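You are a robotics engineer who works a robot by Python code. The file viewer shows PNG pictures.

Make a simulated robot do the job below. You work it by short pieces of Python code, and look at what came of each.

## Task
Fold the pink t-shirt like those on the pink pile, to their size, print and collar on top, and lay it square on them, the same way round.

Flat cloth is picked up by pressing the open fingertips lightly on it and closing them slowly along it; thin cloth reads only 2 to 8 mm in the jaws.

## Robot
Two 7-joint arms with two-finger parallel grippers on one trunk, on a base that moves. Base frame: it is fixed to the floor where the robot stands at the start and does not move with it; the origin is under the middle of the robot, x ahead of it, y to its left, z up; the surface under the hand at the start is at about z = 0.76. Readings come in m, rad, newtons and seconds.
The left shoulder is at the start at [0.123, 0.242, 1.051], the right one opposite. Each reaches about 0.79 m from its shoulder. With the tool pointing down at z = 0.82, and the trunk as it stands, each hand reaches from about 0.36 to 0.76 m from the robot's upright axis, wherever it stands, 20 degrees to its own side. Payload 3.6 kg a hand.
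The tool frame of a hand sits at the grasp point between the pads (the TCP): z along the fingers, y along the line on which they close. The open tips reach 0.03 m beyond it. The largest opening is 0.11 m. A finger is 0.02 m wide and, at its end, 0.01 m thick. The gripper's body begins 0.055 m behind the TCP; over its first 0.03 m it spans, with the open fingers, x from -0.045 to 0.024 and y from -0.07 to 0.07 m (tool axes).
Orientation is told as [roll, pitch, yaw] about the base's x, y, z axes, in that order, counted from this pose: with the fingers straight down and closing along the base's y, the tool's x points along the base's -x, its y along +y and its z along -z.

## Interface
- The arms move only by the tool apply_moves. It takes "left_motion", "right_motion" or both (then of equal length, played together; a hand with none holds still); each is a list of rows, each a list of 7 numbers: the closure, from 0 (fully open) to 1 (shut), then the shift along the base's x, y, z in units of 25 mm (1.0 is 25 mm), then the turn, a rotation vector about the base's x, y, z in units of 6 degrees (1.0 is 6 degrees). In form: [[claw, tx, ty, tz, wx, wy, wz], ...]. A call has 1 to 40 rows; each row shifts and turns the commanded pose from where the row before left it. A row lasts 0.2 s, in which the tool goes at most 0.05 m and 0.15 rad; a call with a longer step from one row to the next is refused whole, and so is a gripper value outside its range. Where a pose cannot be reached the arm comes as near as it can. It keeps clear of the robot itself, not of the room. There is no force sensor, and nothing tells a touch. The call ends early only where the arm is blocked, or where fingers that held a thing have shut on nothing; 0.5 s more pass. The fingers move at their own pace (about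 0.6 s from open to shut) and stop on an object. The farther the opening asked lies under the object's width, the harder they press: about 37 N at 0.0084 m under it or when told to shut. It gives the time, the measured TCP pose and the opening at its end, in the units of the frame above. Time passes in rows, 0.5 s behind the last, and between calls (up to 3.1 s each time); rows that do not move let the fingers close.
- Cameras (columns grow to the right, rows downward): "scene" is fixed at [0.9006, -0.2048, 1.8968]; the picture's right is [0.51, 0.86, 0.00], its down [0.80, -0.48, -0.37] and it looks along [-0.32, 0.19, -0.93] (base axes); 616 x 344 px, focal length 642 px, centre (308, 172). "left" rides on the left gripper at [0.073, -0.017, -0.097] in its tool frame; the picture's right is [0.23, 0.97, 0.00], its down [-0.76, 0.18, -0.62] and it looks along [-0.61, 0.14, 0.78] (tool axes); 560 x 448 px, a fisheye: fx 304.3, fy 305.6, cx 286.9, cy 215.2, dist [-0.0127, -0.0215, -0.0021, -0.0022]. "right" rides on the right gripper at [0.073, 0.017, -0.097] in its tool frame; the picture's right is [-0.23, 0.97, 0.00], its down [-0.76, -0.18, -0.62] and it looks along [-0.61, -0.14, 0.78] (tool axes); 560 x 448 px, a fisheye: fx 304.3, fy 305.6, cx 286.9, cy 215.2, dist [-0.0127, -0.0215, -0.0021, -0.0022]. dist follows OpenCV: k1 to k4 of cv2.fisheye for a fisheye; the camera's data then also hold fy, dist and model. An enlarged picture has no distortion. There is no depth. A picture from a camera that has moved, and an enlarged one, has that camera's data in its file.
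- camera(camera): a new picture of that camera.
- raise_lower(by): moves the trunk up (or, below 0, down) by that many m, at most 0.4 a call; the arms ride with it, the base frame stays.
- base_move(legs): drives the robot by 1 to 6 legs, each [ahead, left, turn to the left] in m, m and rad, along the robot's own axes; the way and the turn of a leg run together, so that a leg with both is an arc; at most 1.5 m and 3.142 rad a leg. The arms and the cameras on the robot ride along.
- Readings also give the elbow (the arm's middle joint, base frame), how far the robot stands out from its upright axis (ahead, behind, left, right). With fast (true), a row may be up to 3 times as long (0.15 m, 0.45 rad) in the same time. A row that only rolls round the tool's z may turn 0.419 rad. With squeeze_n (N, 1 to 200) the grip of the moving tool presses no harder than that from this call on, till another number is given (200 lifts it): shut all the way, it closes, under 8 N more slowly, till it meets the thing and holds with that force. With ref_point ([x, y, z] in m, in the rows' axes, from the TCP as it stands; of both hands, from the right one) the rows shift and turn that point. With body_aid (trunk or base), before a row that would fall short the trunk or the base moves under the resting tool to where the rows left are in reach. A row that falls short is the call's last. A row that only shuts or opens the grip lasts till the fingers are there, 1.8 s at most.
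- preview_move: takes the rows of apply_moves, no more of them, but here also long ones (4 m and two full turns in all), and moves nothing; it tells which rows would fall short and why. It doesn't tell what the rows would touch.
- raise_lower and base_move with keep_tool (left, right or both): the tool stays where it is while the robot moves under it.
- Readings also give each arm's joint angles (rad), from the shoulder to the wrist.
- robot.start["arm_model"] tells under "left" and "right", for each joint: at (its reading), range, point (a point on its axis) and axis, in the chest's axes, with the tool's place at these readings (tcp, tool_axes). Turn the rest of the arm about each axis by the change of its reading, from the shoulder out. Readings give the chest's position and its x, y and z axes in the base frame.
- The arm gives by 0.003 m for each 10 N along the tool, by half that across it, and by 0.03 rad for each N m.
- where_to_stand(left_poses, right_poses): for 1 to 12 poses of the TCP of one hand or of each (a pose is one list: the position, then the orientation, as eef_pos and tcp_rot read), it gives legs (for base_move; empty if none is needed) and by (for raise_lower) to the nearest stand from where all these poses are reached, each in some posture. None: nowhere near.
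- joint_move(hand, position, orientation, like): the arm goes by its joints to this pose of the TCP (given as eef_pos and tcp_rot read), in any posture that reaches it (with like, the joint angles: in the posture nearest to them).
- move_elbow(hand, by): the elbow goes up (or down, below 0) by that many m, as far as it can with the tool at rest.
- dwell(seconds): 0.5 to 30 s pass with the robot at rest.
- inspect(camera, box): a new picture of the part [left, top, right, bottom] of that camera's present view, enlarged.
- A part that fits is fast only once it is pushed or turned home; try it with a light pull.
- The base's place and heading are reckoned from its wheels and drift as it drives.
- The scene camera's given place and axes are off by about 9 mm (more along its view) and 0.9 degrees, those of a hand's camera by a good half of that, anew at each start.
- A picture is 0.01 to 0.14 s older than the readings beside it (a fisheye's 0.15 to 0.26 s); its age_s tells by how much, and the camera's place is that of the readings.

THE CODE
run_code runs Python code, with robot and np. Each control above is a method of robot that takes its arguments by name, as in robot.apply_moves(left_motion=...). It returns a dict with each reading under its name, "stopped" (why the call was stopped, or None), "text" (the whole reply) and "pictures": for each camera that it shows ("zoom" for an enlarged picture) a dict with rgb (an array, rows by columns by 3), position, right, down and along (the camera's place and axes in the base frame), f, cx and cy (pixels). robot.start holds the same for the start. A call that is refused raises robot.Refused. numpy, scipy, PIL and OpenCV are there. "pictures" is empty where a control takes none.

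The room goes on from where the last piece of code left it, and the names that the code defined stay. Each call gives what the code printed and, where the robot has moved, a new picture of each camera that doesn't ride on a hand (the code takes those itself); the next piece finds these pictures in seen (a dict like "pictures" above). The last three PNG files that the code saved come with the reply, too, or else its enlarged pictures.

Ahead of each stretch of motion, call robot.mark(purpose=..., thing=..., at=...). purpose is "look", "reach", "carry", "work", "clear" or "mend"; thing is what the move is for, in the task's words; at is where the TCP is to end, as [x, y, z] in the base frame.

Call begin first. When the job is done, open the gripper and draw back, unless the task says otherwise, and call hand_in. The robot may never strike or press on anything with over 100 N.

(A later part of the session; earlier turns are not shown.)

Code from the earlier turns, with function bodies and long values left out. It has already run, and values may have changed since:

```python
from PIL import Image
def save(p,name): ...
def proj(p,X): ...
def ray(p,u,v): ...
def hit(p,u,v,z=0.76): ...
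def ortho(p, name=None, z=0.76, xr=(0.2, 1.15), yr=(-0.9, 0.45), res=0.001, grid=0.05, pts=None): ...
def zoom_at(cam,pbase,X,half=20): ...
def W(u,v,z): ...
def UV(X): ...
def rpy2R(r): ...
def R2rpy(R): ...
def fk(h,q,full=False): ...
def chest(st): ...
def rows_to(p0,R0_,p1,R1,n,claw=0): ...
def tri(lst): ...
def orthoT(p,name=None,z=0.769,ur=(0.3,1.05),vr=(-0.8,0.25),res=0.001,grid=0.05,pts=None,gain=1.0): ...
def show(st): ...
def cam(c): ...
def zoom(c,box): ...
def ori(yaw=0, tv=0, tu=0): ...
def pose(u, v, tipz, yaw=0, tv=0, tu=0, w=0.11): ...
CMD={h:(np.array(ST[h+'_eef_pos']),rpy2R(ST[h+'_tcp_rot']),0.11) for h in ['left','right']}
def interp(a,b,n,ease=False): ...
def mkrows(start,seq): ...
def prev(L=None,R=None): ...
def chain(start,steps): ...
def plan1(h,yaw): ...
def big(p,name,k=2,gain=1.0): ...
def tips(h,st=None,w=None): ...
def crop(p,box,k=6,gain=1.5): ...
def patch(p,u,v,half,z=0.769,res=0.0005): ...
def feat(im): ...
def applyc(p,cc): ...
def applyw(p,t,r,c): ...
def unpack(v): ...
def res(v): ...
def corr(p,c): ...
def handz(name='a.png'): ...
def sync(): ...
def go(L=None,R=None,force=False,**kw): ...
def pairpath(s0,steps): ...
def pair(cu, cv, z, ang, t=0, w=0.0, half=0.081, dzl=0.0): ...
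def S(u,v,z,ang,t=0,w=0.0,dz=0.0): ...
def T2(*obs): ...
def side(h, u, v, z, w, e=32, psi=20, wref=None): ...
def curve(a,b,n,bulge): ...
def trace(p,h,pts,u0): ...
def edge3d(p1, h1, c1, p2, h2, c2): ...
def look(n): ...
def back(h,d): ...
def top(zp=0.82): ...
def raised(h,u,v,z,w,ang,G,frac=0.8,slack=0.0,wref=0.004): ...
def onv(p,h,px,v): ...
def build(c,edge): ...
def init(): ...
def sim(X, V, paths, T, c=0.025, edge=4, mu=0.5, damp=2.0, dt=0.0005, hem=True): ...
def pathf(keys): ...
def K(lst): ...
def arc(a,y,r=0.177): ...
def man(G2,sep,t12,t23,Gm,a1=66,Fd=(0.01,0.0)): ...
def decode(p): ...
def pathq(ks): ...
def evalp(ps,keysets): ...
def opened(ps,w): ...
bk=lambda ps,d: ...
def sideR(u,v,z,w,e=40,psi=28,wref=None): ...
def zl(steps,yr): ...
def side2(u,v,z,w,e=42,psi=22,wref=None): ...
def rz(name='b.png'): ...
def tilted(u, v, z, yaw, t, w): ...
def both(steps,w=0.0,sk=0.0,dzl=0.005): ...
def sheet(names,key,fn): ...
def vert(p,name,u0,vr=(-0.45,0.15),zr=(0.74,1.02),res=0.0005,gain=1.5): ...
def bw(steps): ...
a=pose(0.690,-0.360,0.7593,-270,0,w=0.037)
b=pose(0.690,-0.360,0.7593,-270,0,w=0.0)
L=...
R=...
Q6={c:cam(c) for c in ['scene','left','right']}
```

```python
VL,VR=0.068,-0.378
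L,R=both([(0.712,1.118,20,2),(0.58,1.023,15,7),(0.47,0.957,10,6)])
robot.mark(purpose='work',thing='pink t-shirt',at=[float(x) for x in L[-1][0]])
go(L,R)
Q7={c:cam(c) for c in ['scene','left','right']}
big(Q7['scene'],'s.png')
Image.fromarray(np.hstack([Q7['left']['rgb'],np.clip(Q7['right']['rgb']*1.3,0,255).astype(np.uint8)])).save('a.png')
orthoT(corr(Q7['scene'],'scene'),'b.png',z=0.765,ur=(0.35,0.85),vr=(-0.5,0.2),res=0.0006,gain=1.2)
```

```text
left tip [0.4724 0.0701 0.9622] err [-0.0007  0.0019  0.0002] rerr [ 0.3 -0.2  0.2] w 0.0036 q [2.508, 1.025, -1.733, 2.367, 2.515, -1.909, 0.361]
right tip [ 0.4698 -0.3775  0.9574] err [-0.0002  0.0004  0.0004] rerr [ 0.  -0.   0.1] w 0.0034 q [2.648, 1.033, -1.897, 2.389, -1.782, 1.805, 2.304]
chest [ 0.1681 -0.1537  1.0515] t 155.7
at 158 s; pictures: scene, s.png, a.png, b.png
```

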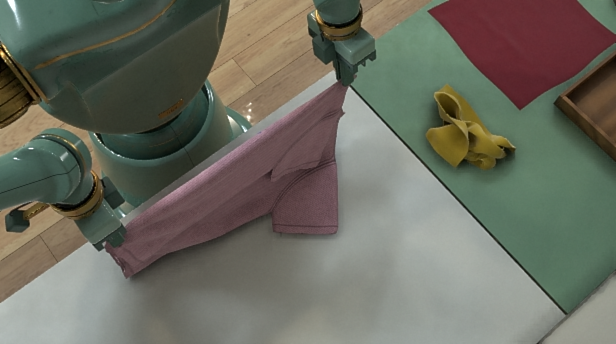

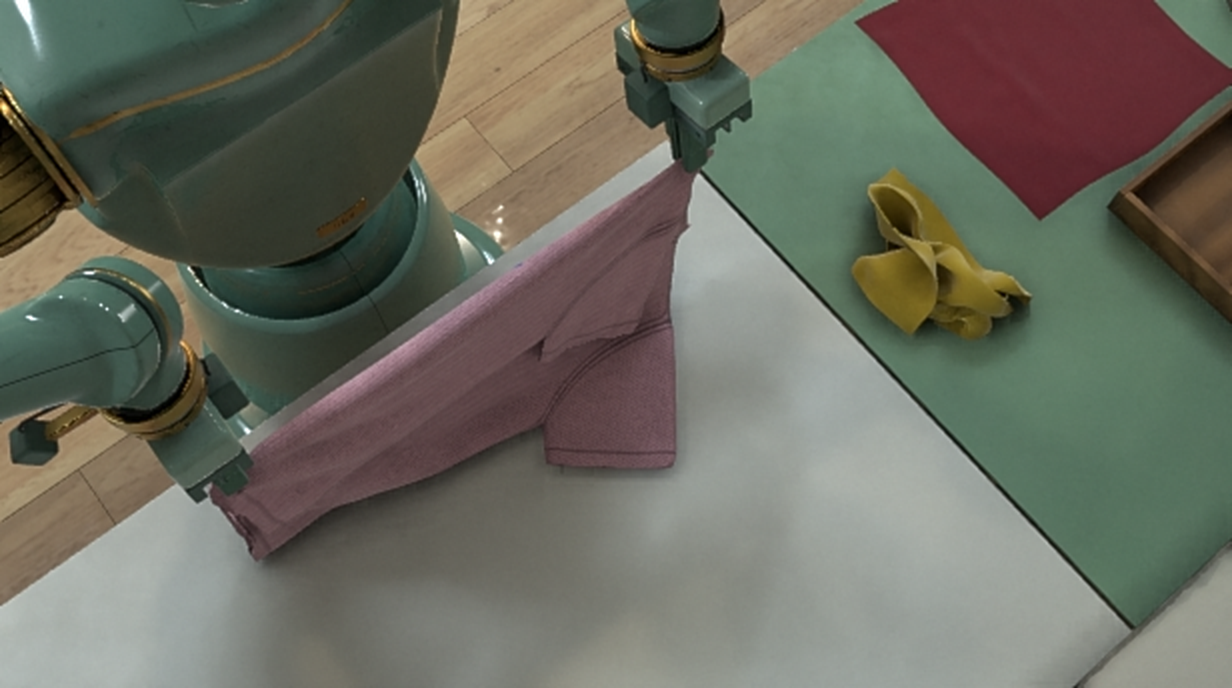

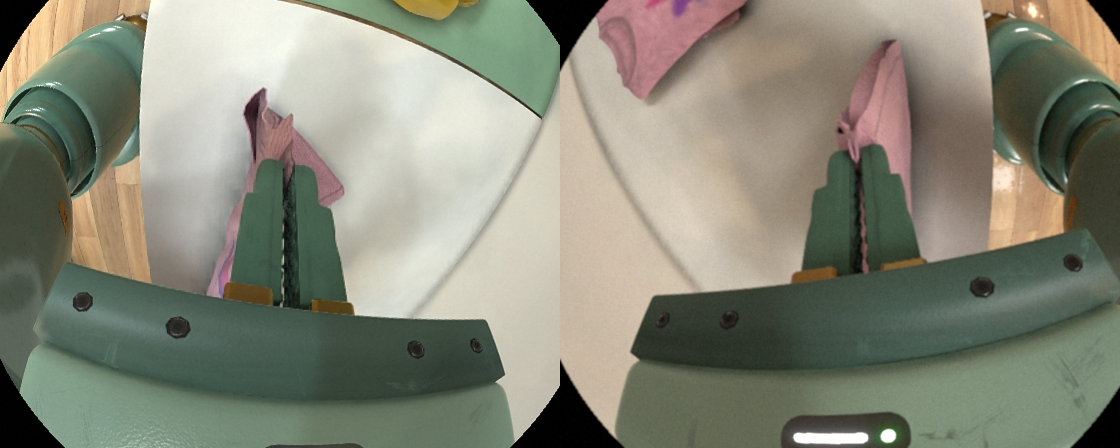

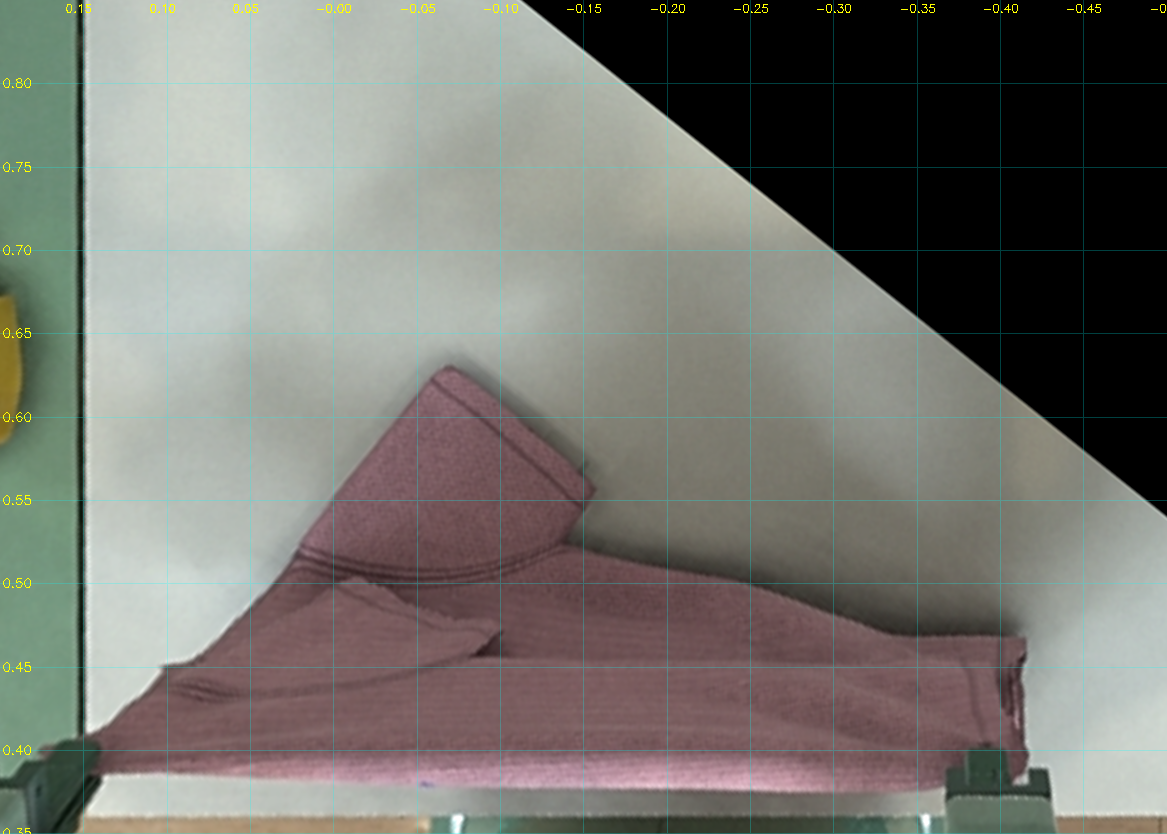

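```python
za=zoom('scene',[90,200,210,300]);big(za,'a.png',k=2,gain=1.6)
zb=zoom('right',[250,20,400,170]);big(zb,'b.png',k=2,gain=1.6)
zc=zoom('left',[190,70,370,250]);big(zc,'c.png',k=2,gain=1.1)
print(T2((Q7['scene'],'scene',260,560),(Q7['right'],'right',2*330,2*41)))
```

```text
(array([ 0.4631, -0.41  ,  0.7509]), array([0.0031, 0.0031]))
at 158 s; pictures: a.png, b.png, c.png
```

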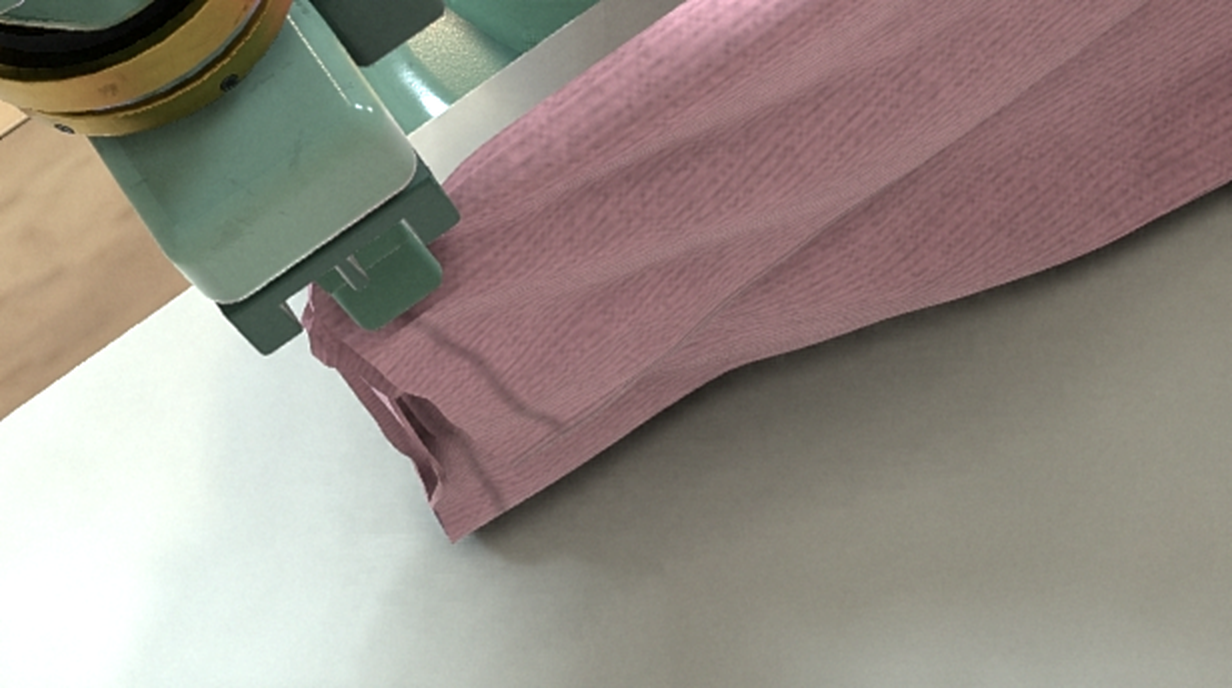

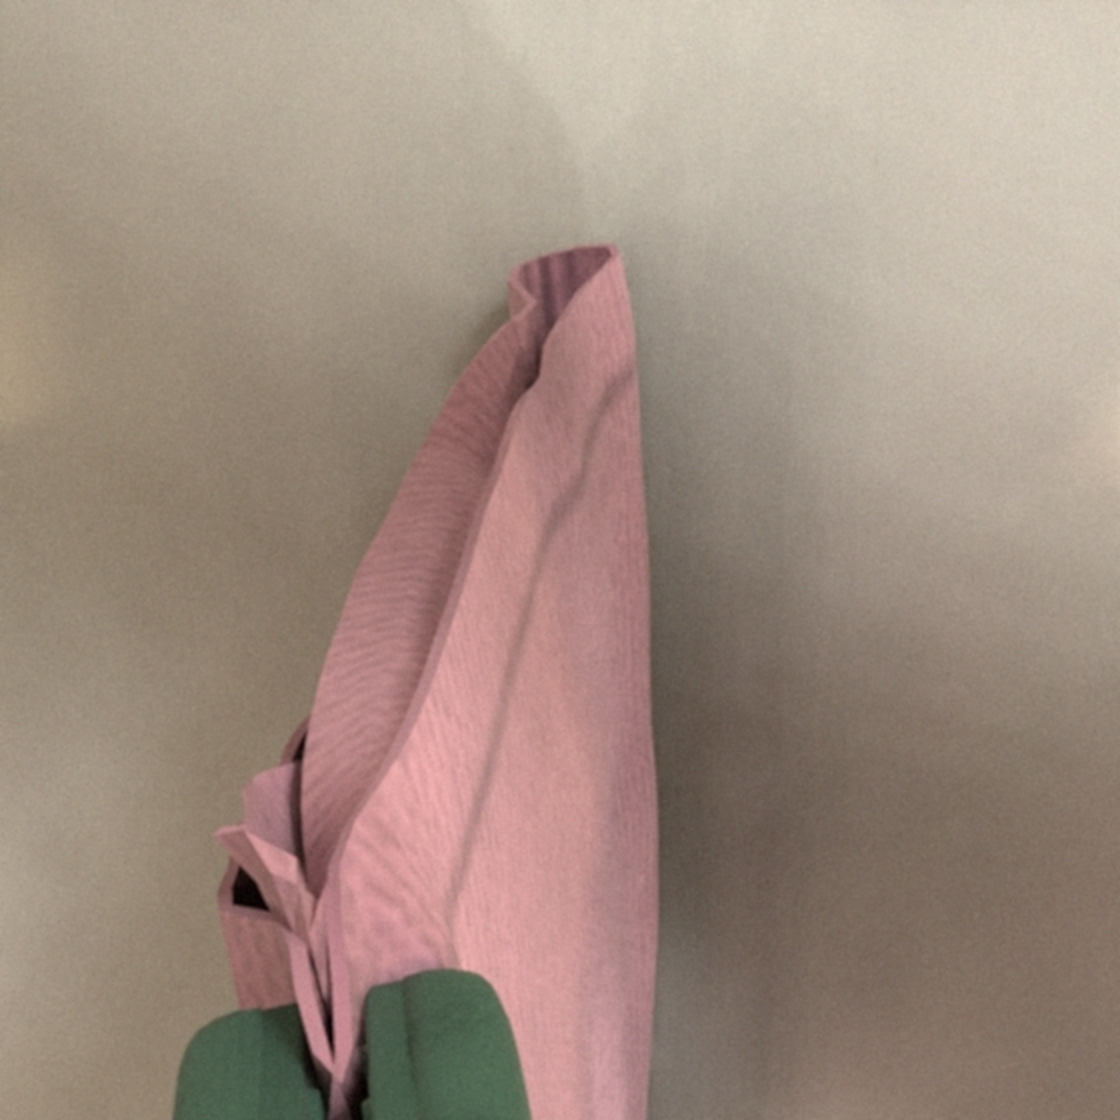

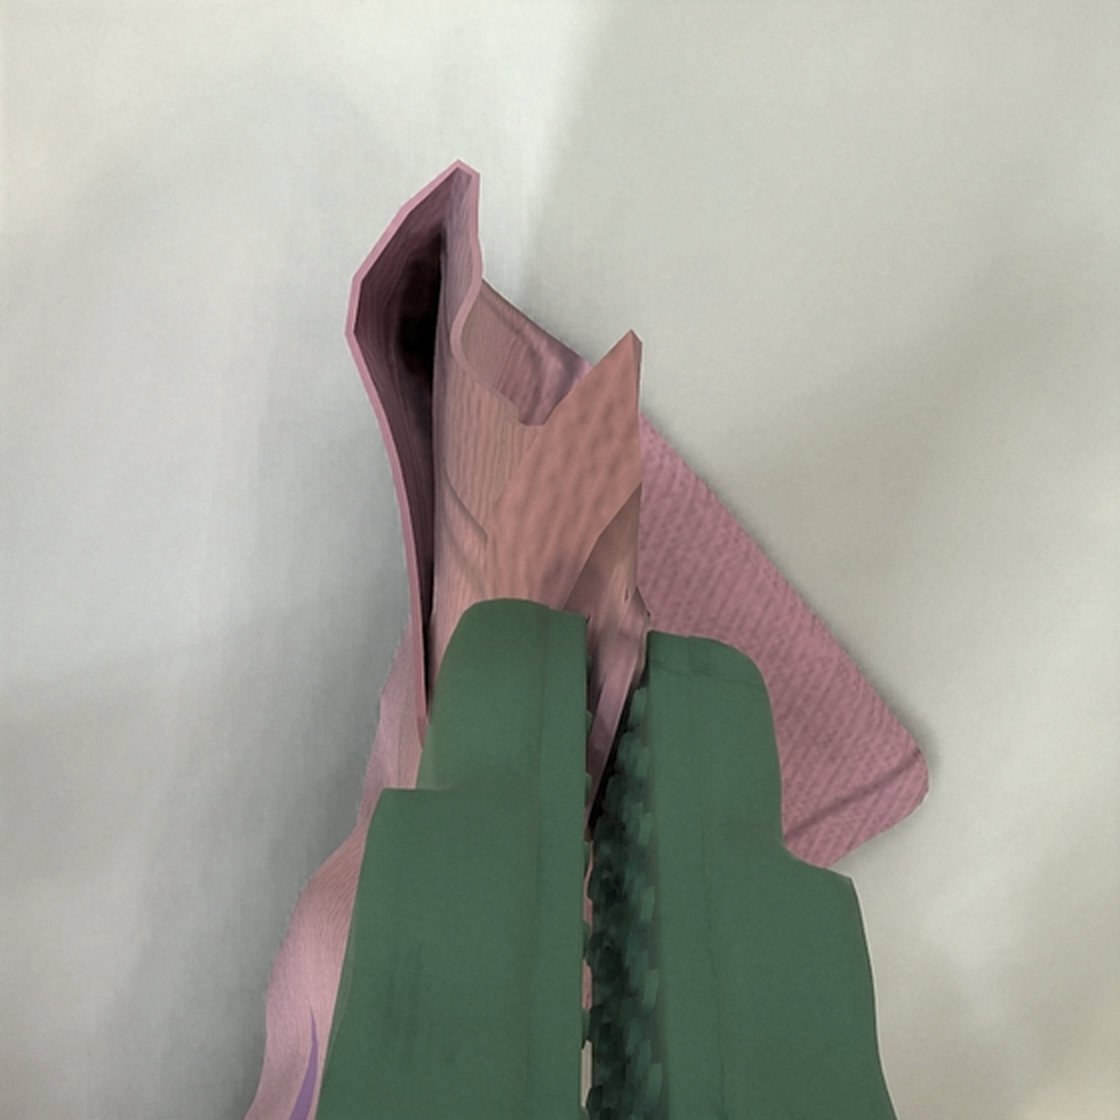

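```python
L=chain(CMD['left'],[(pose(0.51,0.068,0.965,-90,6,w=0),2),(pose(0.61,0.068,0.90,-90,-2,w=0),5),(pose(0.70,0.068,0.818,-90,-7,w=0),5),(pose(0.732,0.068,0.786,-90,-8,w=0),3)])
R=chain(CMD['right'],[(pose(0.505,-0.378,0.955,-270,6,w=0),2),(pose(0.595,-0.378,0.888,-270,-2,w=0),5),(pose(0.68,-0.378,0.812,-270,-7,w=0),5),(pose(0.71,-0.378,0.782,-270,-8,w=0),3)])
robot.mark(purpose='mend',thing='pink t-shirt',at=[float(x) for x in L[-1][0]])
go(L,R)
Q8={c:cam(c) for c in ['scene','left','right']}
Image.fromarray(np.hstack([Q8['left']['rgb'],np.clip(Q8['right']['rgb']*1.3,0,255).astype(np.uint8)])).save('a.png')
orthoT(corr(Q8['scene'],'scene'),'b.png',z=0.767,ur=(0.35,0.85),vr=(-0.5,0.2),res=0.0006,gain=1.2)
```

```text
left tip [0.7318 0.0699 0.7861] err [-0.0003  0.0017  0.0001] rerr [ 0.3 -0.2 -0.2] w 0.0036 q [1.847, 0.328, -1.696, 0.777, 2.328, -1.934, -0.511]
right tip [ 0.7102 -0.377   0.7821] err [0.0002 0.001  0.0001] rerr [-0.   0.   0.2] w 0.0032 q [2.014, 0.405, -2.068, 1.009, -1.651, 1.679, 1.566]
chest [ 0.1685 -0.1537  1.05  ] t 161.0
at 161 s; pictures: scene, a.png, b.png
```

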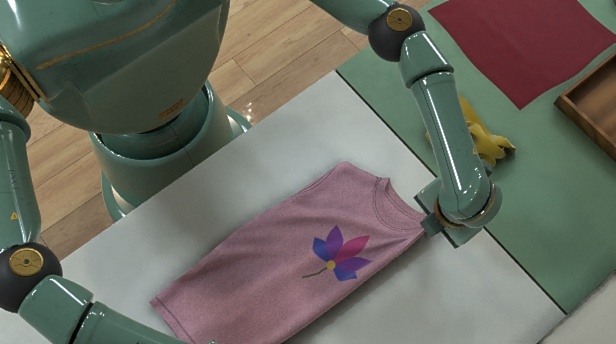

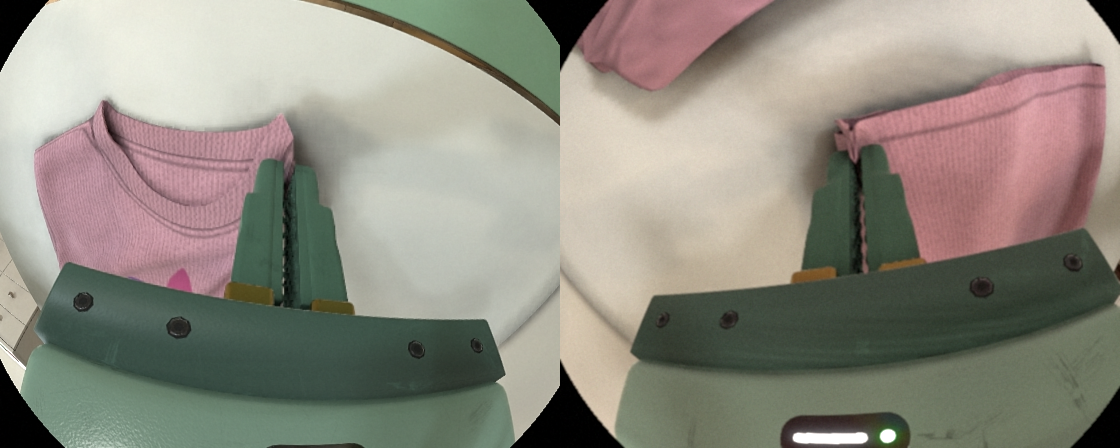

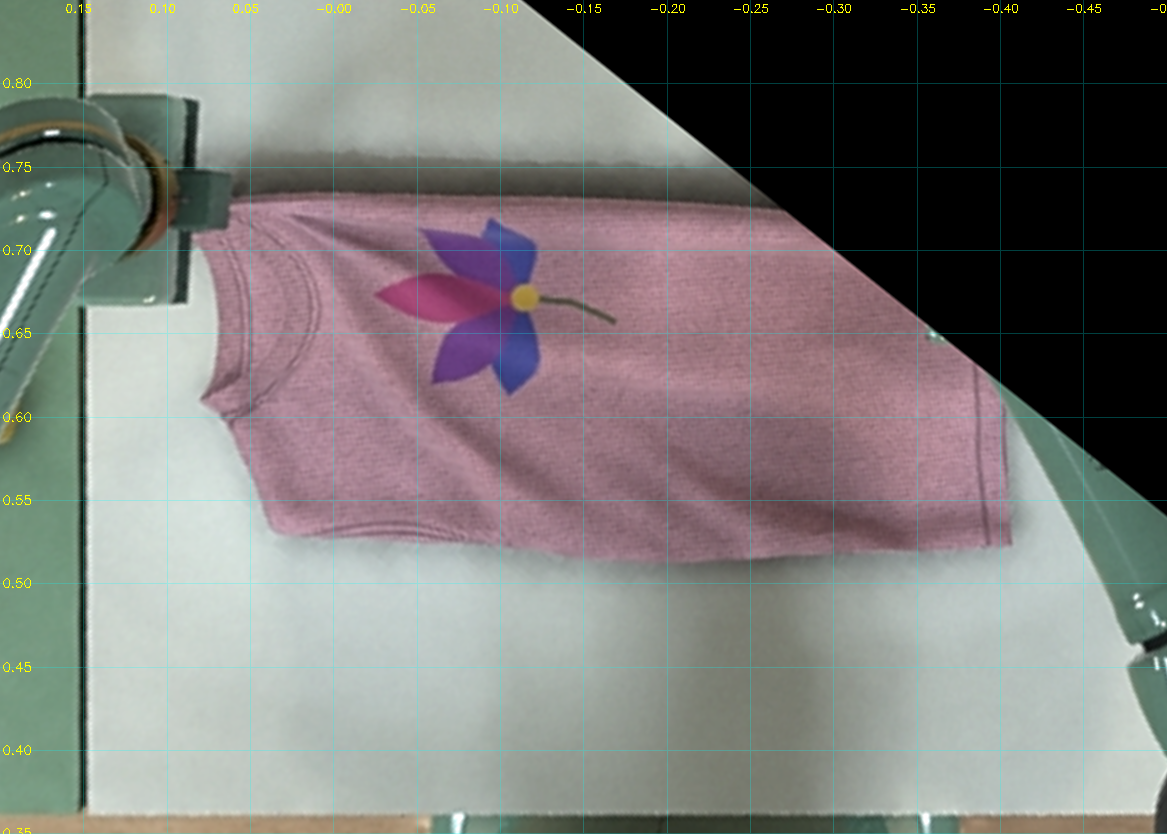

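```python
L=chain(CMD['left'],[(pose(0.732,0.068,0.786,-90,-8,w=0.03),2),(pose(0.735,0.068,0.818,-90,-6,w=0.046),2),(pose(0.66,0.05,0.84,-90,0,w=0.046),3),(pose(0.59,0.036,0.835,-90,0,w=0.046),3)])
R=chain(CMD['right'],[(pose(0.71,-0.378,0.782,-270,-8,w=0.03),2),(pose(0.713,-0.378,0.814,-270,-6,w=0.046),2),(pose(0.66,-0.38,0.836,-270,0,w=0.046),3),(pose(0.60,-0.384,0.83,-270,0,w=0.046),3)])
robot.mark(purpose='reach',thing='pink t-shirt',at=[float(x) for x in L[-1][0]])
go(L,R)
Q9={c:cam(c) for c in ['scene','left','right']}
orthoT(corr(Q9['left'],'left'),'a.png',z=0.767,ur=(0.46,0.78),vr=(-0.15,0.15),res=0.0004,gain=1.0)
orthoT(corr(Q9['right'],'right'),'c.png',z=0.765,ur=(0.46,0.78),vr=(-0.48,-0.18),res=0.0004,gain=1.4)
orthoT(corr(Q9['scene'],'scene'),'b.png',z=0.767,ur=(0.35,0.85),vr=(-0.5,0.2),res=0.0006,gain=1.2)
```

```text
left tip [0.5903 0.0378 0.8347] err [ 0.0005  0.0016 -0.0003] rerr [ 0.3  0.3 -0.1] w 0.0456 q [2.053, 0.731, -1.778, 1.848, 2.222, -1.756, 0.058]
right tip [ 0.6004 -0.3835  0.8301] err [0.0003 0.0003 0.0001] rerr [ 0.3 -0.1  0.1] w 0.0462 q [2.236, 0.794, -2.042, 1.836, -1.829, 1.557, 2.073]
chest [ 0.1682 -0.1536  1.0513] t 168.8
at 169 s; pictures: scene, a.png, c.png, b.png
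```

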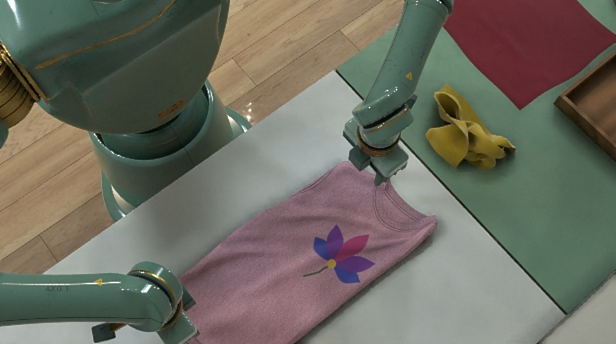

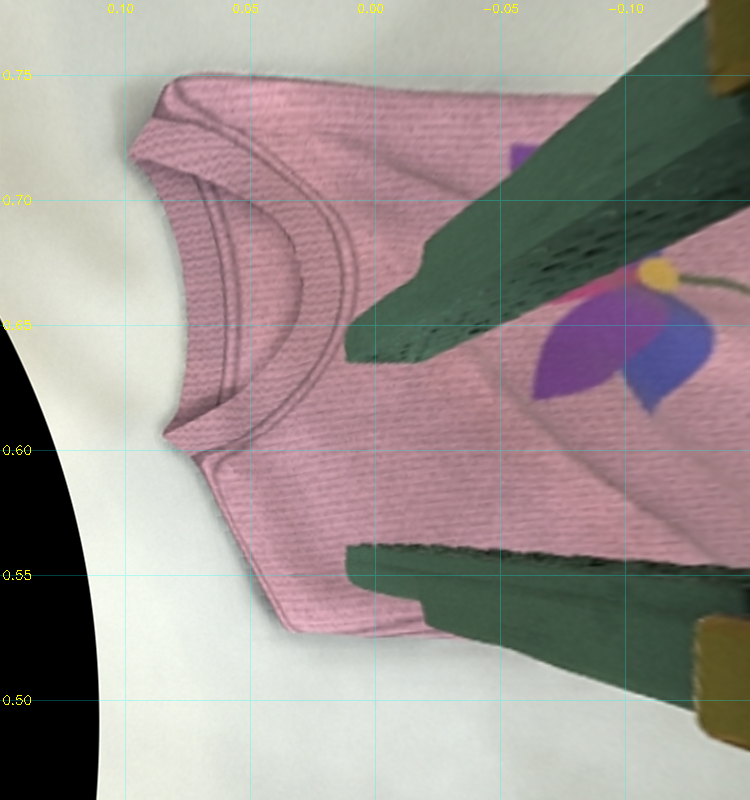

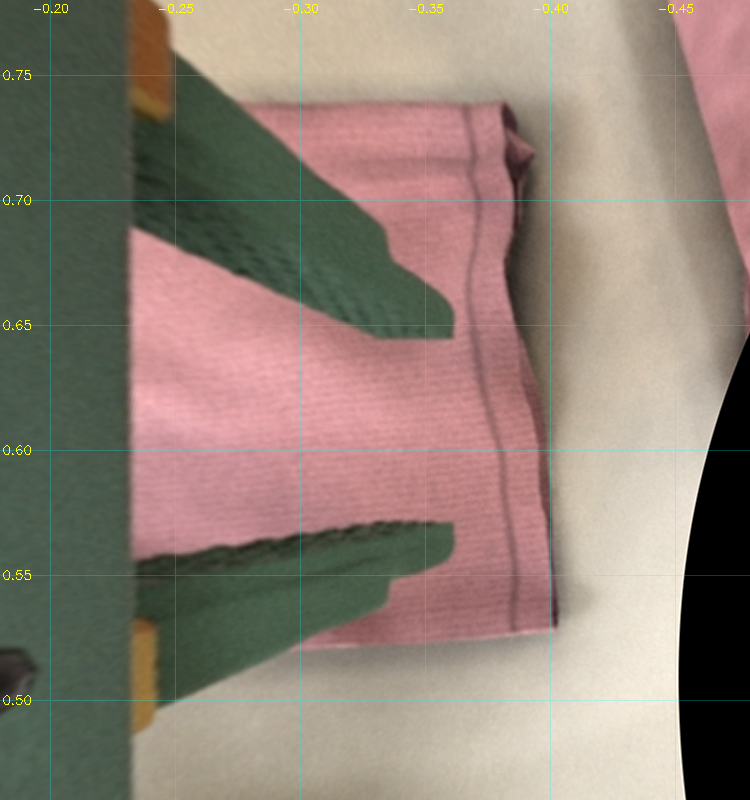

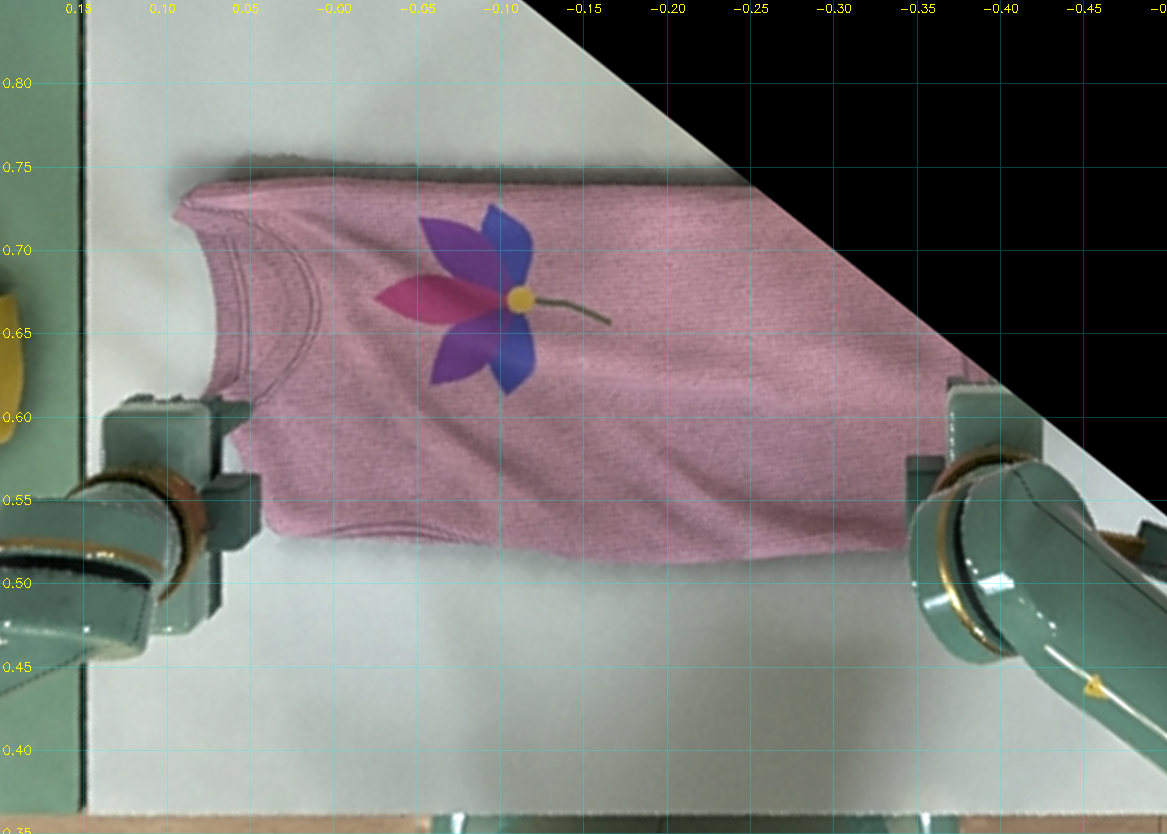

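```python
big(Q9['right'],'r.png',gain=1.4)
za=zoom('right',[290,80,450,200]);big(za,'a.png',k=2,gain=1.6)
zb=zoom('right',[90,110,300,260]);big(zb,'b.png',k=2,gain=1.6)
```

```text
at 169 s; pictures: r.png, a.png, b.png
```

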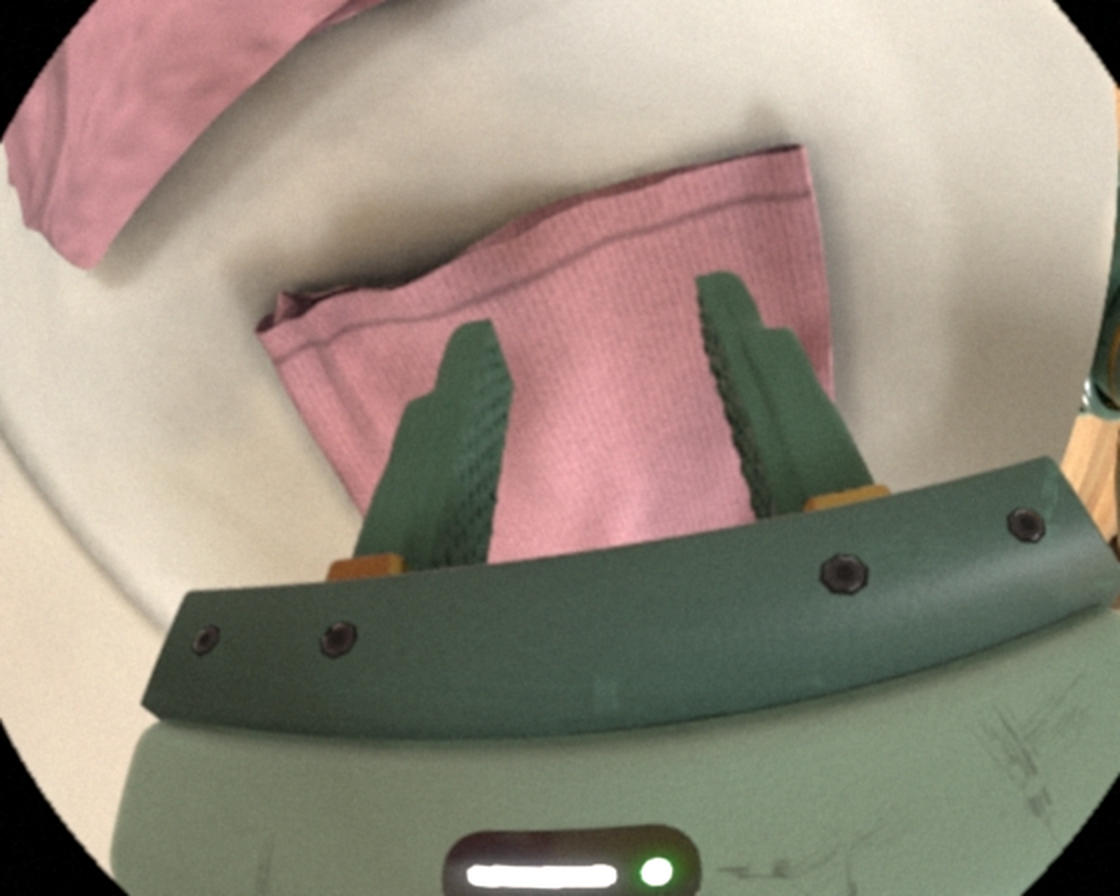

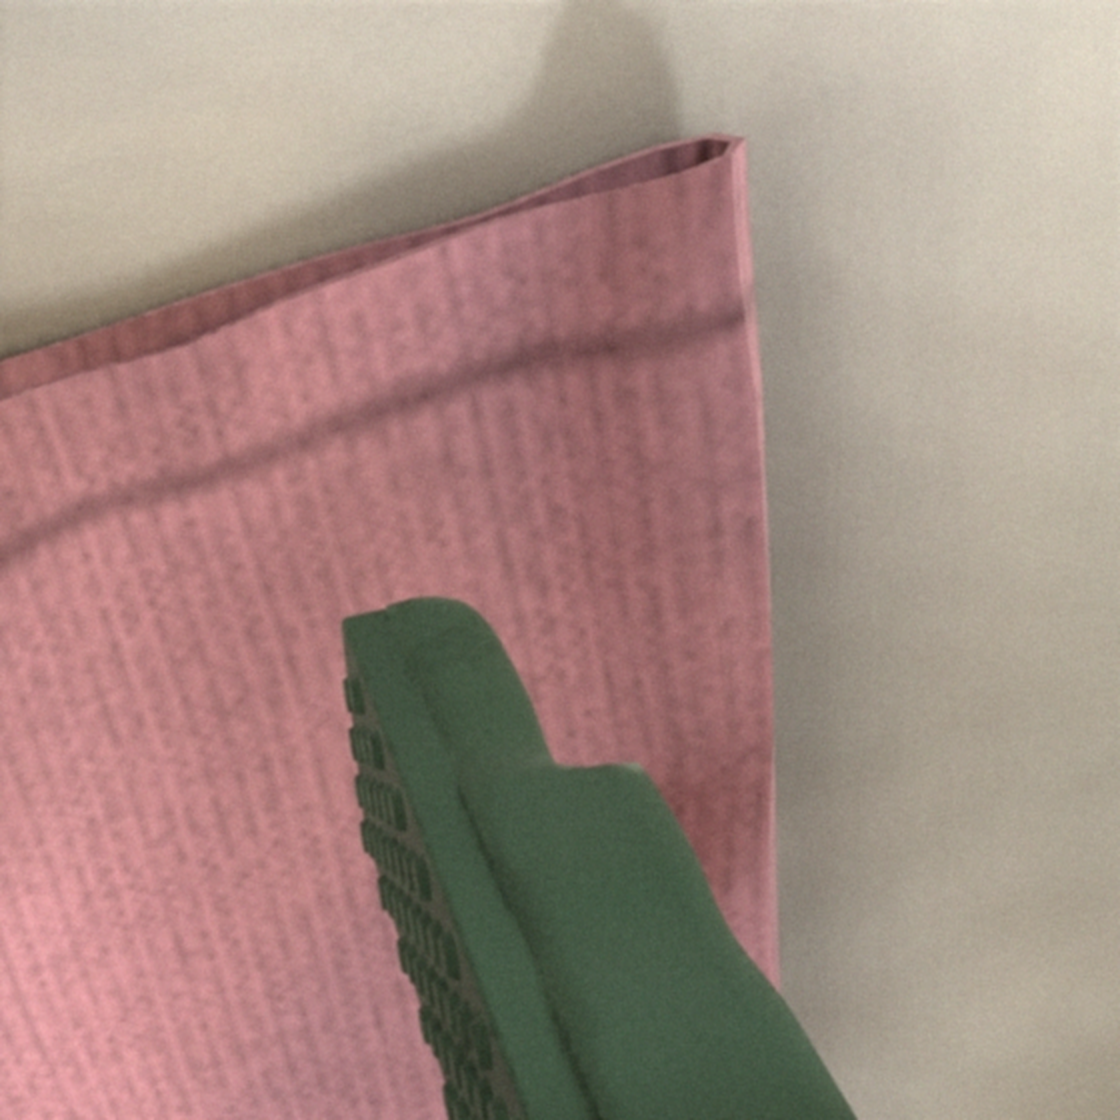

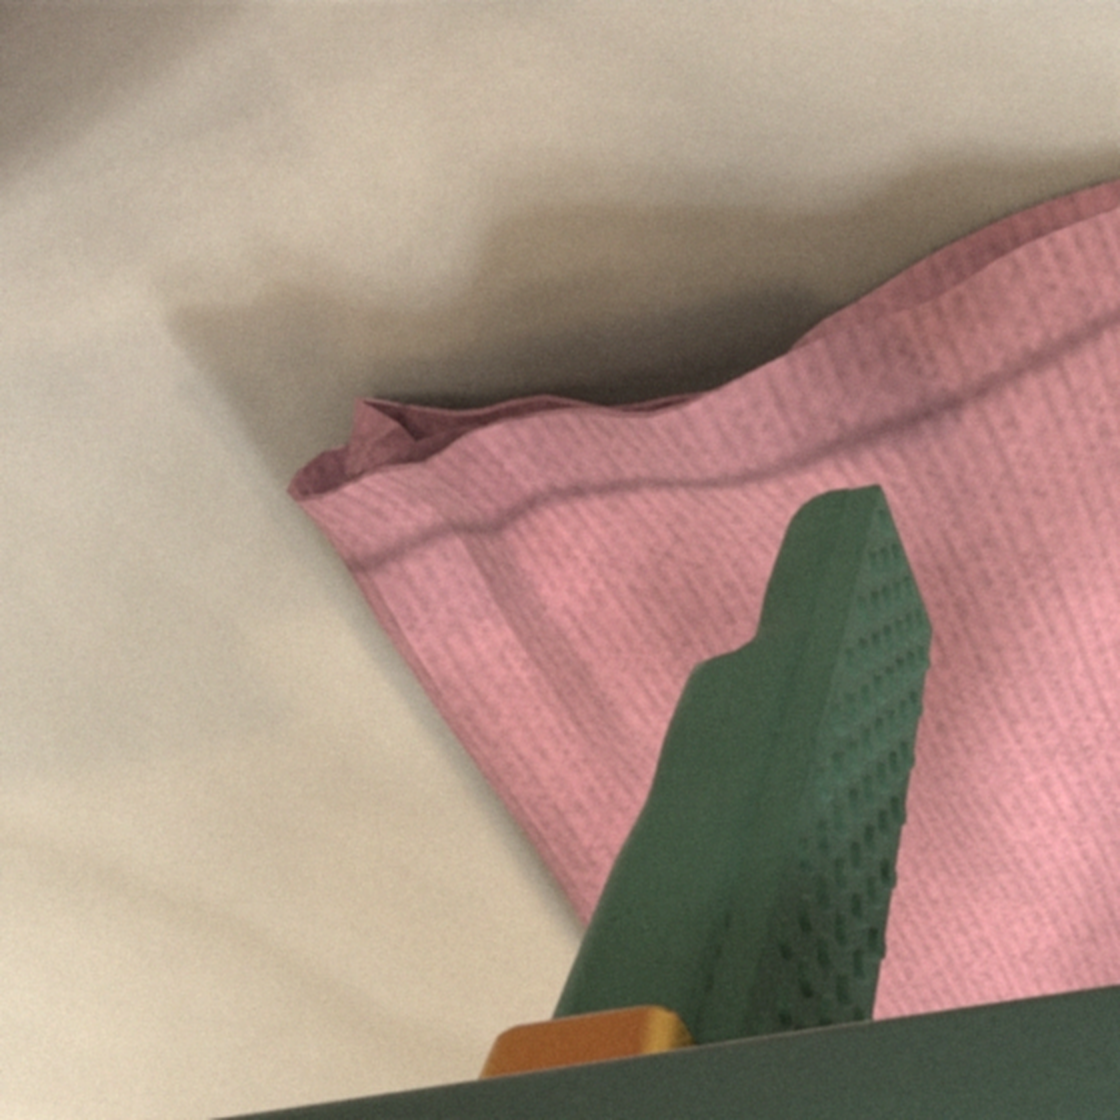

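```python
VL,VR=0.056,-0.384
def zp(steps,l0=None,r0=None,w=0.0):
    L=chain(l0 or CMD['left'],[(pose(u+dl,VL,z+0.005,-90,tv,w=w),n) for u,z,tv,n,dl in steps])
    R=chain(r0 or CMD['right'],[(pose(u,VR,z+0.0,-270,tv,w=w),n) for u,z,tv,n,dl in steps])
    return L,R
L,R=zp([(0.58,0.85,0,2,0),(0.54,1.0,3,5,0),(0.51,1.13,5,5,0),(0.53,1.115,6,1,0),(0.66,1.02,10,5,0),(0.77,0.955,12,4,0),(0.785,0.947,12,1,0),(0.75,0.937,15,2,0),(0.645,0.85,22,4,0),(0.575,0.79,30,3,0)])
r=prev(L,R)
```

```text
left hand would fall short: row 10, 11, 12 (row 10: joint 5 at its end (1 is at the shoulder); short by 0.025 m and 0.0 rad; another posture of the arm reaches the last pose; with body_aid the robot looks for a place from which the rows are in reach)
at 169 s; pictures: scene
```

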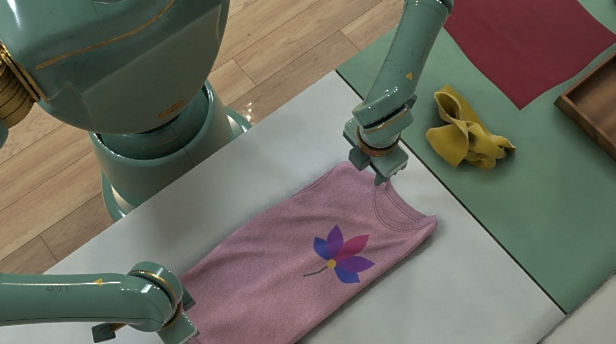

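```python
for t in [15,25,32]:
    L,R=zp([(0.58,0.85,3,2,0),(0.545,1.0,t*0.6,5,0),(0.525,1.135,t,5,0),(0.545,1.12,t,1,0),(0.66,1.03,20,5,0),(0.77,0.96,15,4,0),(0.785,0.95,15,1,0),(0.75,0.937,16,2,0),(0.645,0.85,22,4,0),(0.575,0.79,30,3,0)])
    print(t);r=prev(L,R)
```

```text
15
left hand would fall short: row 12 (row 12: joint 1, 5 at its end (1 is at the shoulder); short by 0.011 m and 0.0 rad; another posture of the arm reaches the last pose; with body_aid the robot looks for a place from which the rows are in reach)
25
every row is in reach
32
every row is in reach
at 169 s; pictures: scene
```

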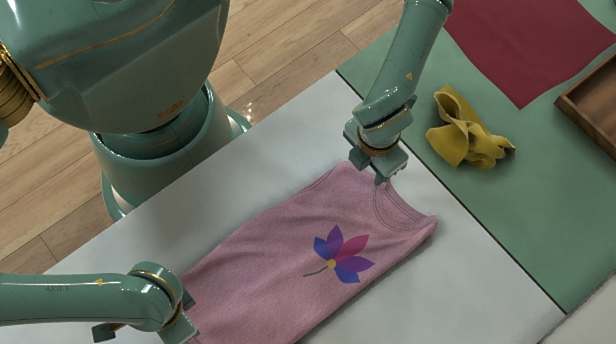

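```python
L=chain(CMD['left'],[(pose(0.581,0.040,0.785,-90,0,w=0.044),3),(pose(0.581,0.040,0.7645,-90,0,w=0.044),3)])
R=chain(CMD['right'],[(pose(0.595,-0.378,0.782,-270,0,w=0.044),3),(pose(0.595,-0.378,0.7605,-270,0,w=0.044),3)])
robot.mark(purpose='reach',thing='pink t-shirt',at=[float(x) for x in L[-1][0]])
go(L,R)
Q10=look(0)
```

```text
left tip [0.5814 0.0415 0.7648] err [0.0005 0.0015 0.0003] rerr [ 0.1  0.1 -0.1] w 0.0435 q [1.913, 0.745, -1.822, 1.869, 2.018, -1.614, 0.024]
right tip [ 0.5957 -0.3771  0.7626] err [0.0005 0.0007 0.0021] rerr [ 0.4 -0.2  0.1] w 0.0433 q [2.1, 0.766, -2.082, 1.834, -1.895, 1.4, 2.189]
chest [ 0.1674 -0.1537  1.0515] t 170.7
at 171 s; pictures: scene, a.png, b.png
```

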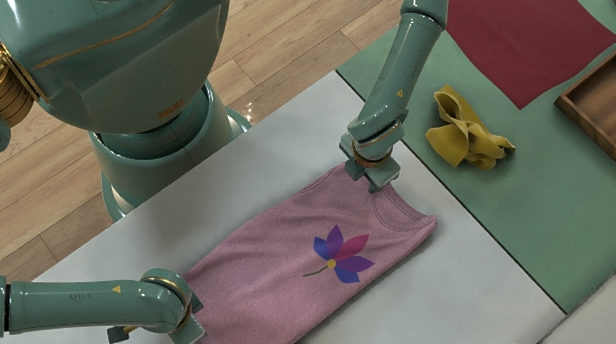

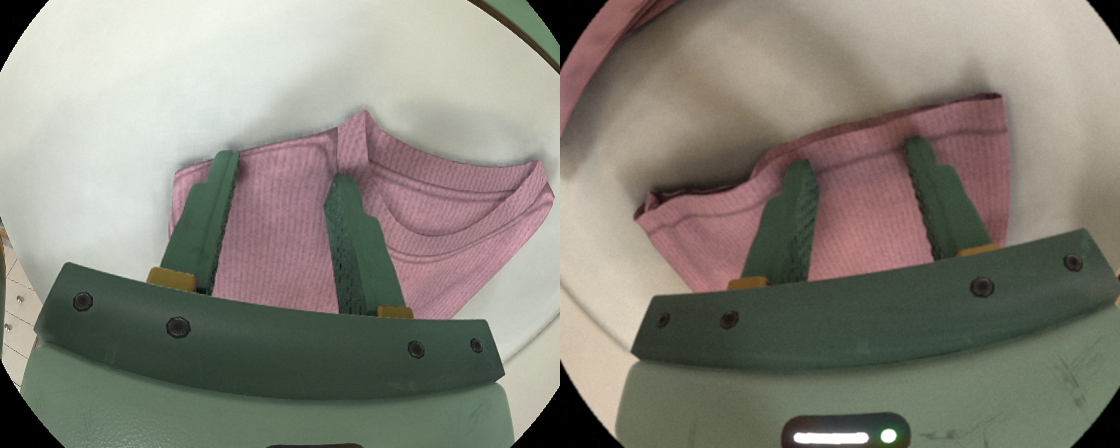

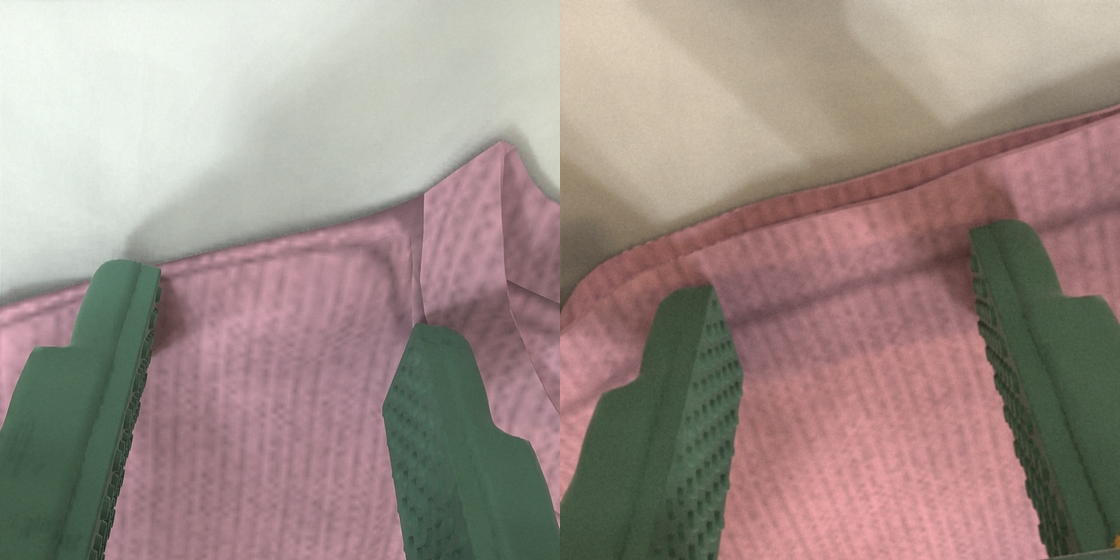

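```python
a=pose(0.581,0.040,0.7617,-90,0,w=0.043);b=pose(0.581,0.040,0.7617,-90,0,w=0.0)
L=[a]+interp(a,b,7)+[b]
a=pose(0.595,-0.378,0.760,-270,0,w=0.043);b=pose(0.595,-0.378,0.760,-270,0,w=0.0)
R=[a]+interp(a,b,7)+[b]
go(L,R)
Q11=look(0)
```

```text
left tip [0.5816 0.0415 0.7643] err [0.0006 0.0013 0.0026] rerr [ 0.2 -0.1  0. ] w 0.006 q [1.911, 0.745, -1.822, 1.871, 2.012, -1.613, 0.03]
right tip [ 0.596  -0.3768  0.7627] err [0.0009 0.001  0.0027] rerr [ 0.4 -0.2 -0.2] w 0.0034 q [2.098, 0.766, -2.08, 1.833, -1.895, 1.401, 2.192]
chest [ 0.1674 -0.1537  1.0514] t 178.6
at 179 s; pictures: scene, a.png, b.png
```

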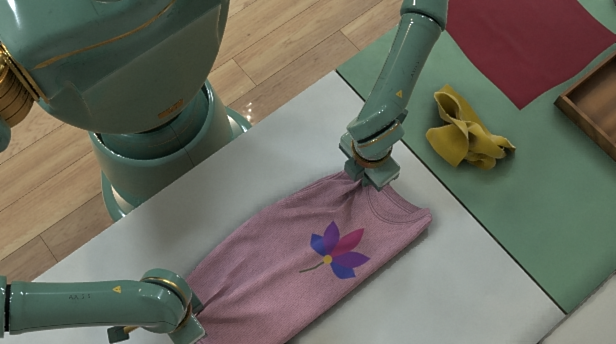

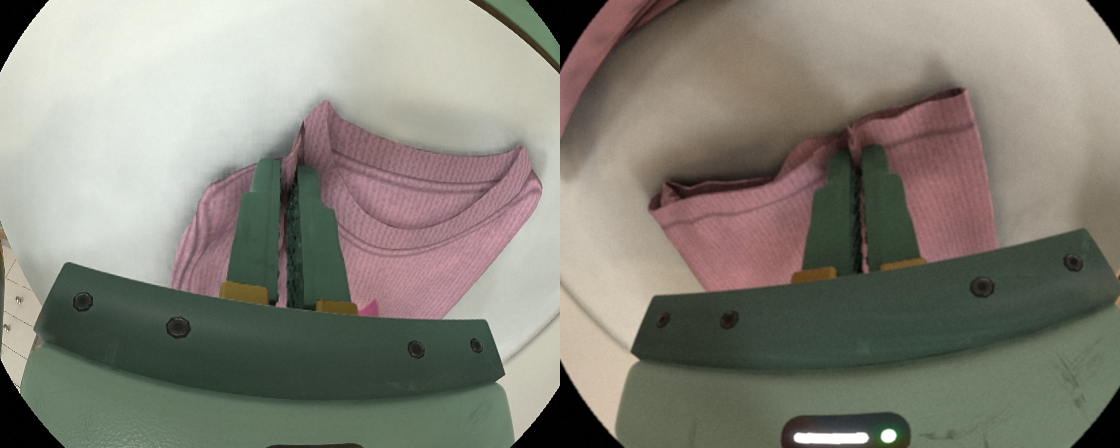

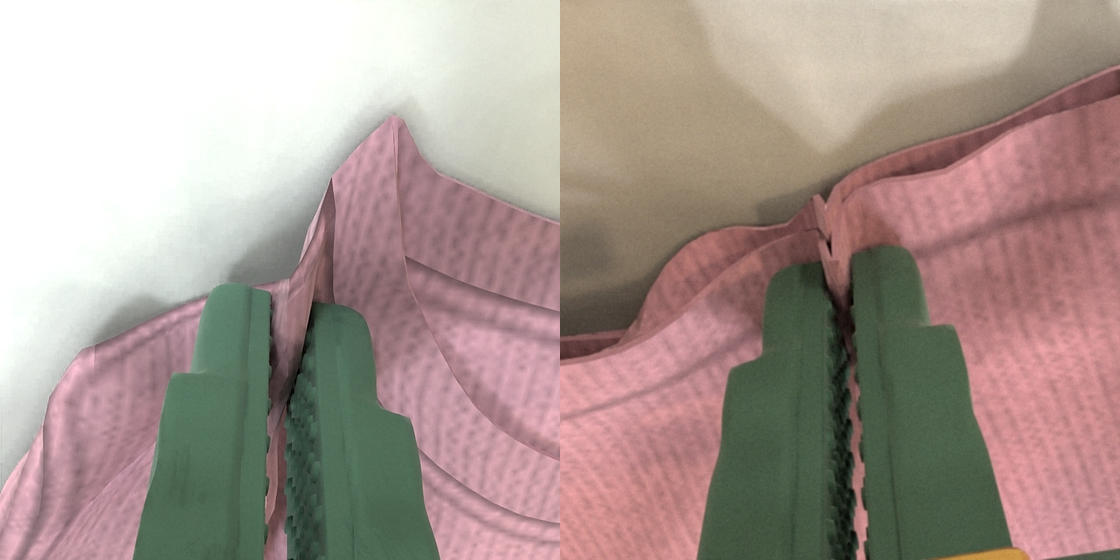

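```python
L=chain(CMD['left'],[(pose(0.578,0.048,0.82,-90,2,w=0),3),(pose(0.56,0.054,0.93,-90,10,w=0),5)])
R=chain(CMD['right'],[(pose(0.587,-0.382,0.815,-270,2,w=0),3),(pose(0.562,-0.384,0.925,-270,10,w=0),5)])
robot.mark(purpose='work',thing='pink t-shirt',at=[float(x) for x in pose(0.525,0.056,1.14,-90,25)[0]])
go(L,R)
Q12={c:cam(c) for c in ['scene','left','right']}
big(Q12['left'],'l.png'); big(Q12['right'],'r.png',gain=1.4)
big(zoom('left',[190,40,400,250]),'a.png',gain=1.1)
```

```text
left tip [0.5603 0.0555 0.9292] err [ 0.0003  0.0014 -0.0007] rerr [0.2 0.1 0. ] w 0.0036 q [2.318, 0.874, -1.754, 2.087, 2.311, -1.829, 0.19]
right tip [ 0.5623 -0.3833  0.9246] err [ 0.0003  0.0007 -0.0003] rerr [-0.   0.1 -0. ] w 0.0032 q [2.499, 0.922, -1.99, 2.103, -1.866, 1.674, 2.176]
chest [ 0.1687 -0.1538  1.0504] t 180.8
at 182 s; pictures: scene, l.png, r.png, a.png
```

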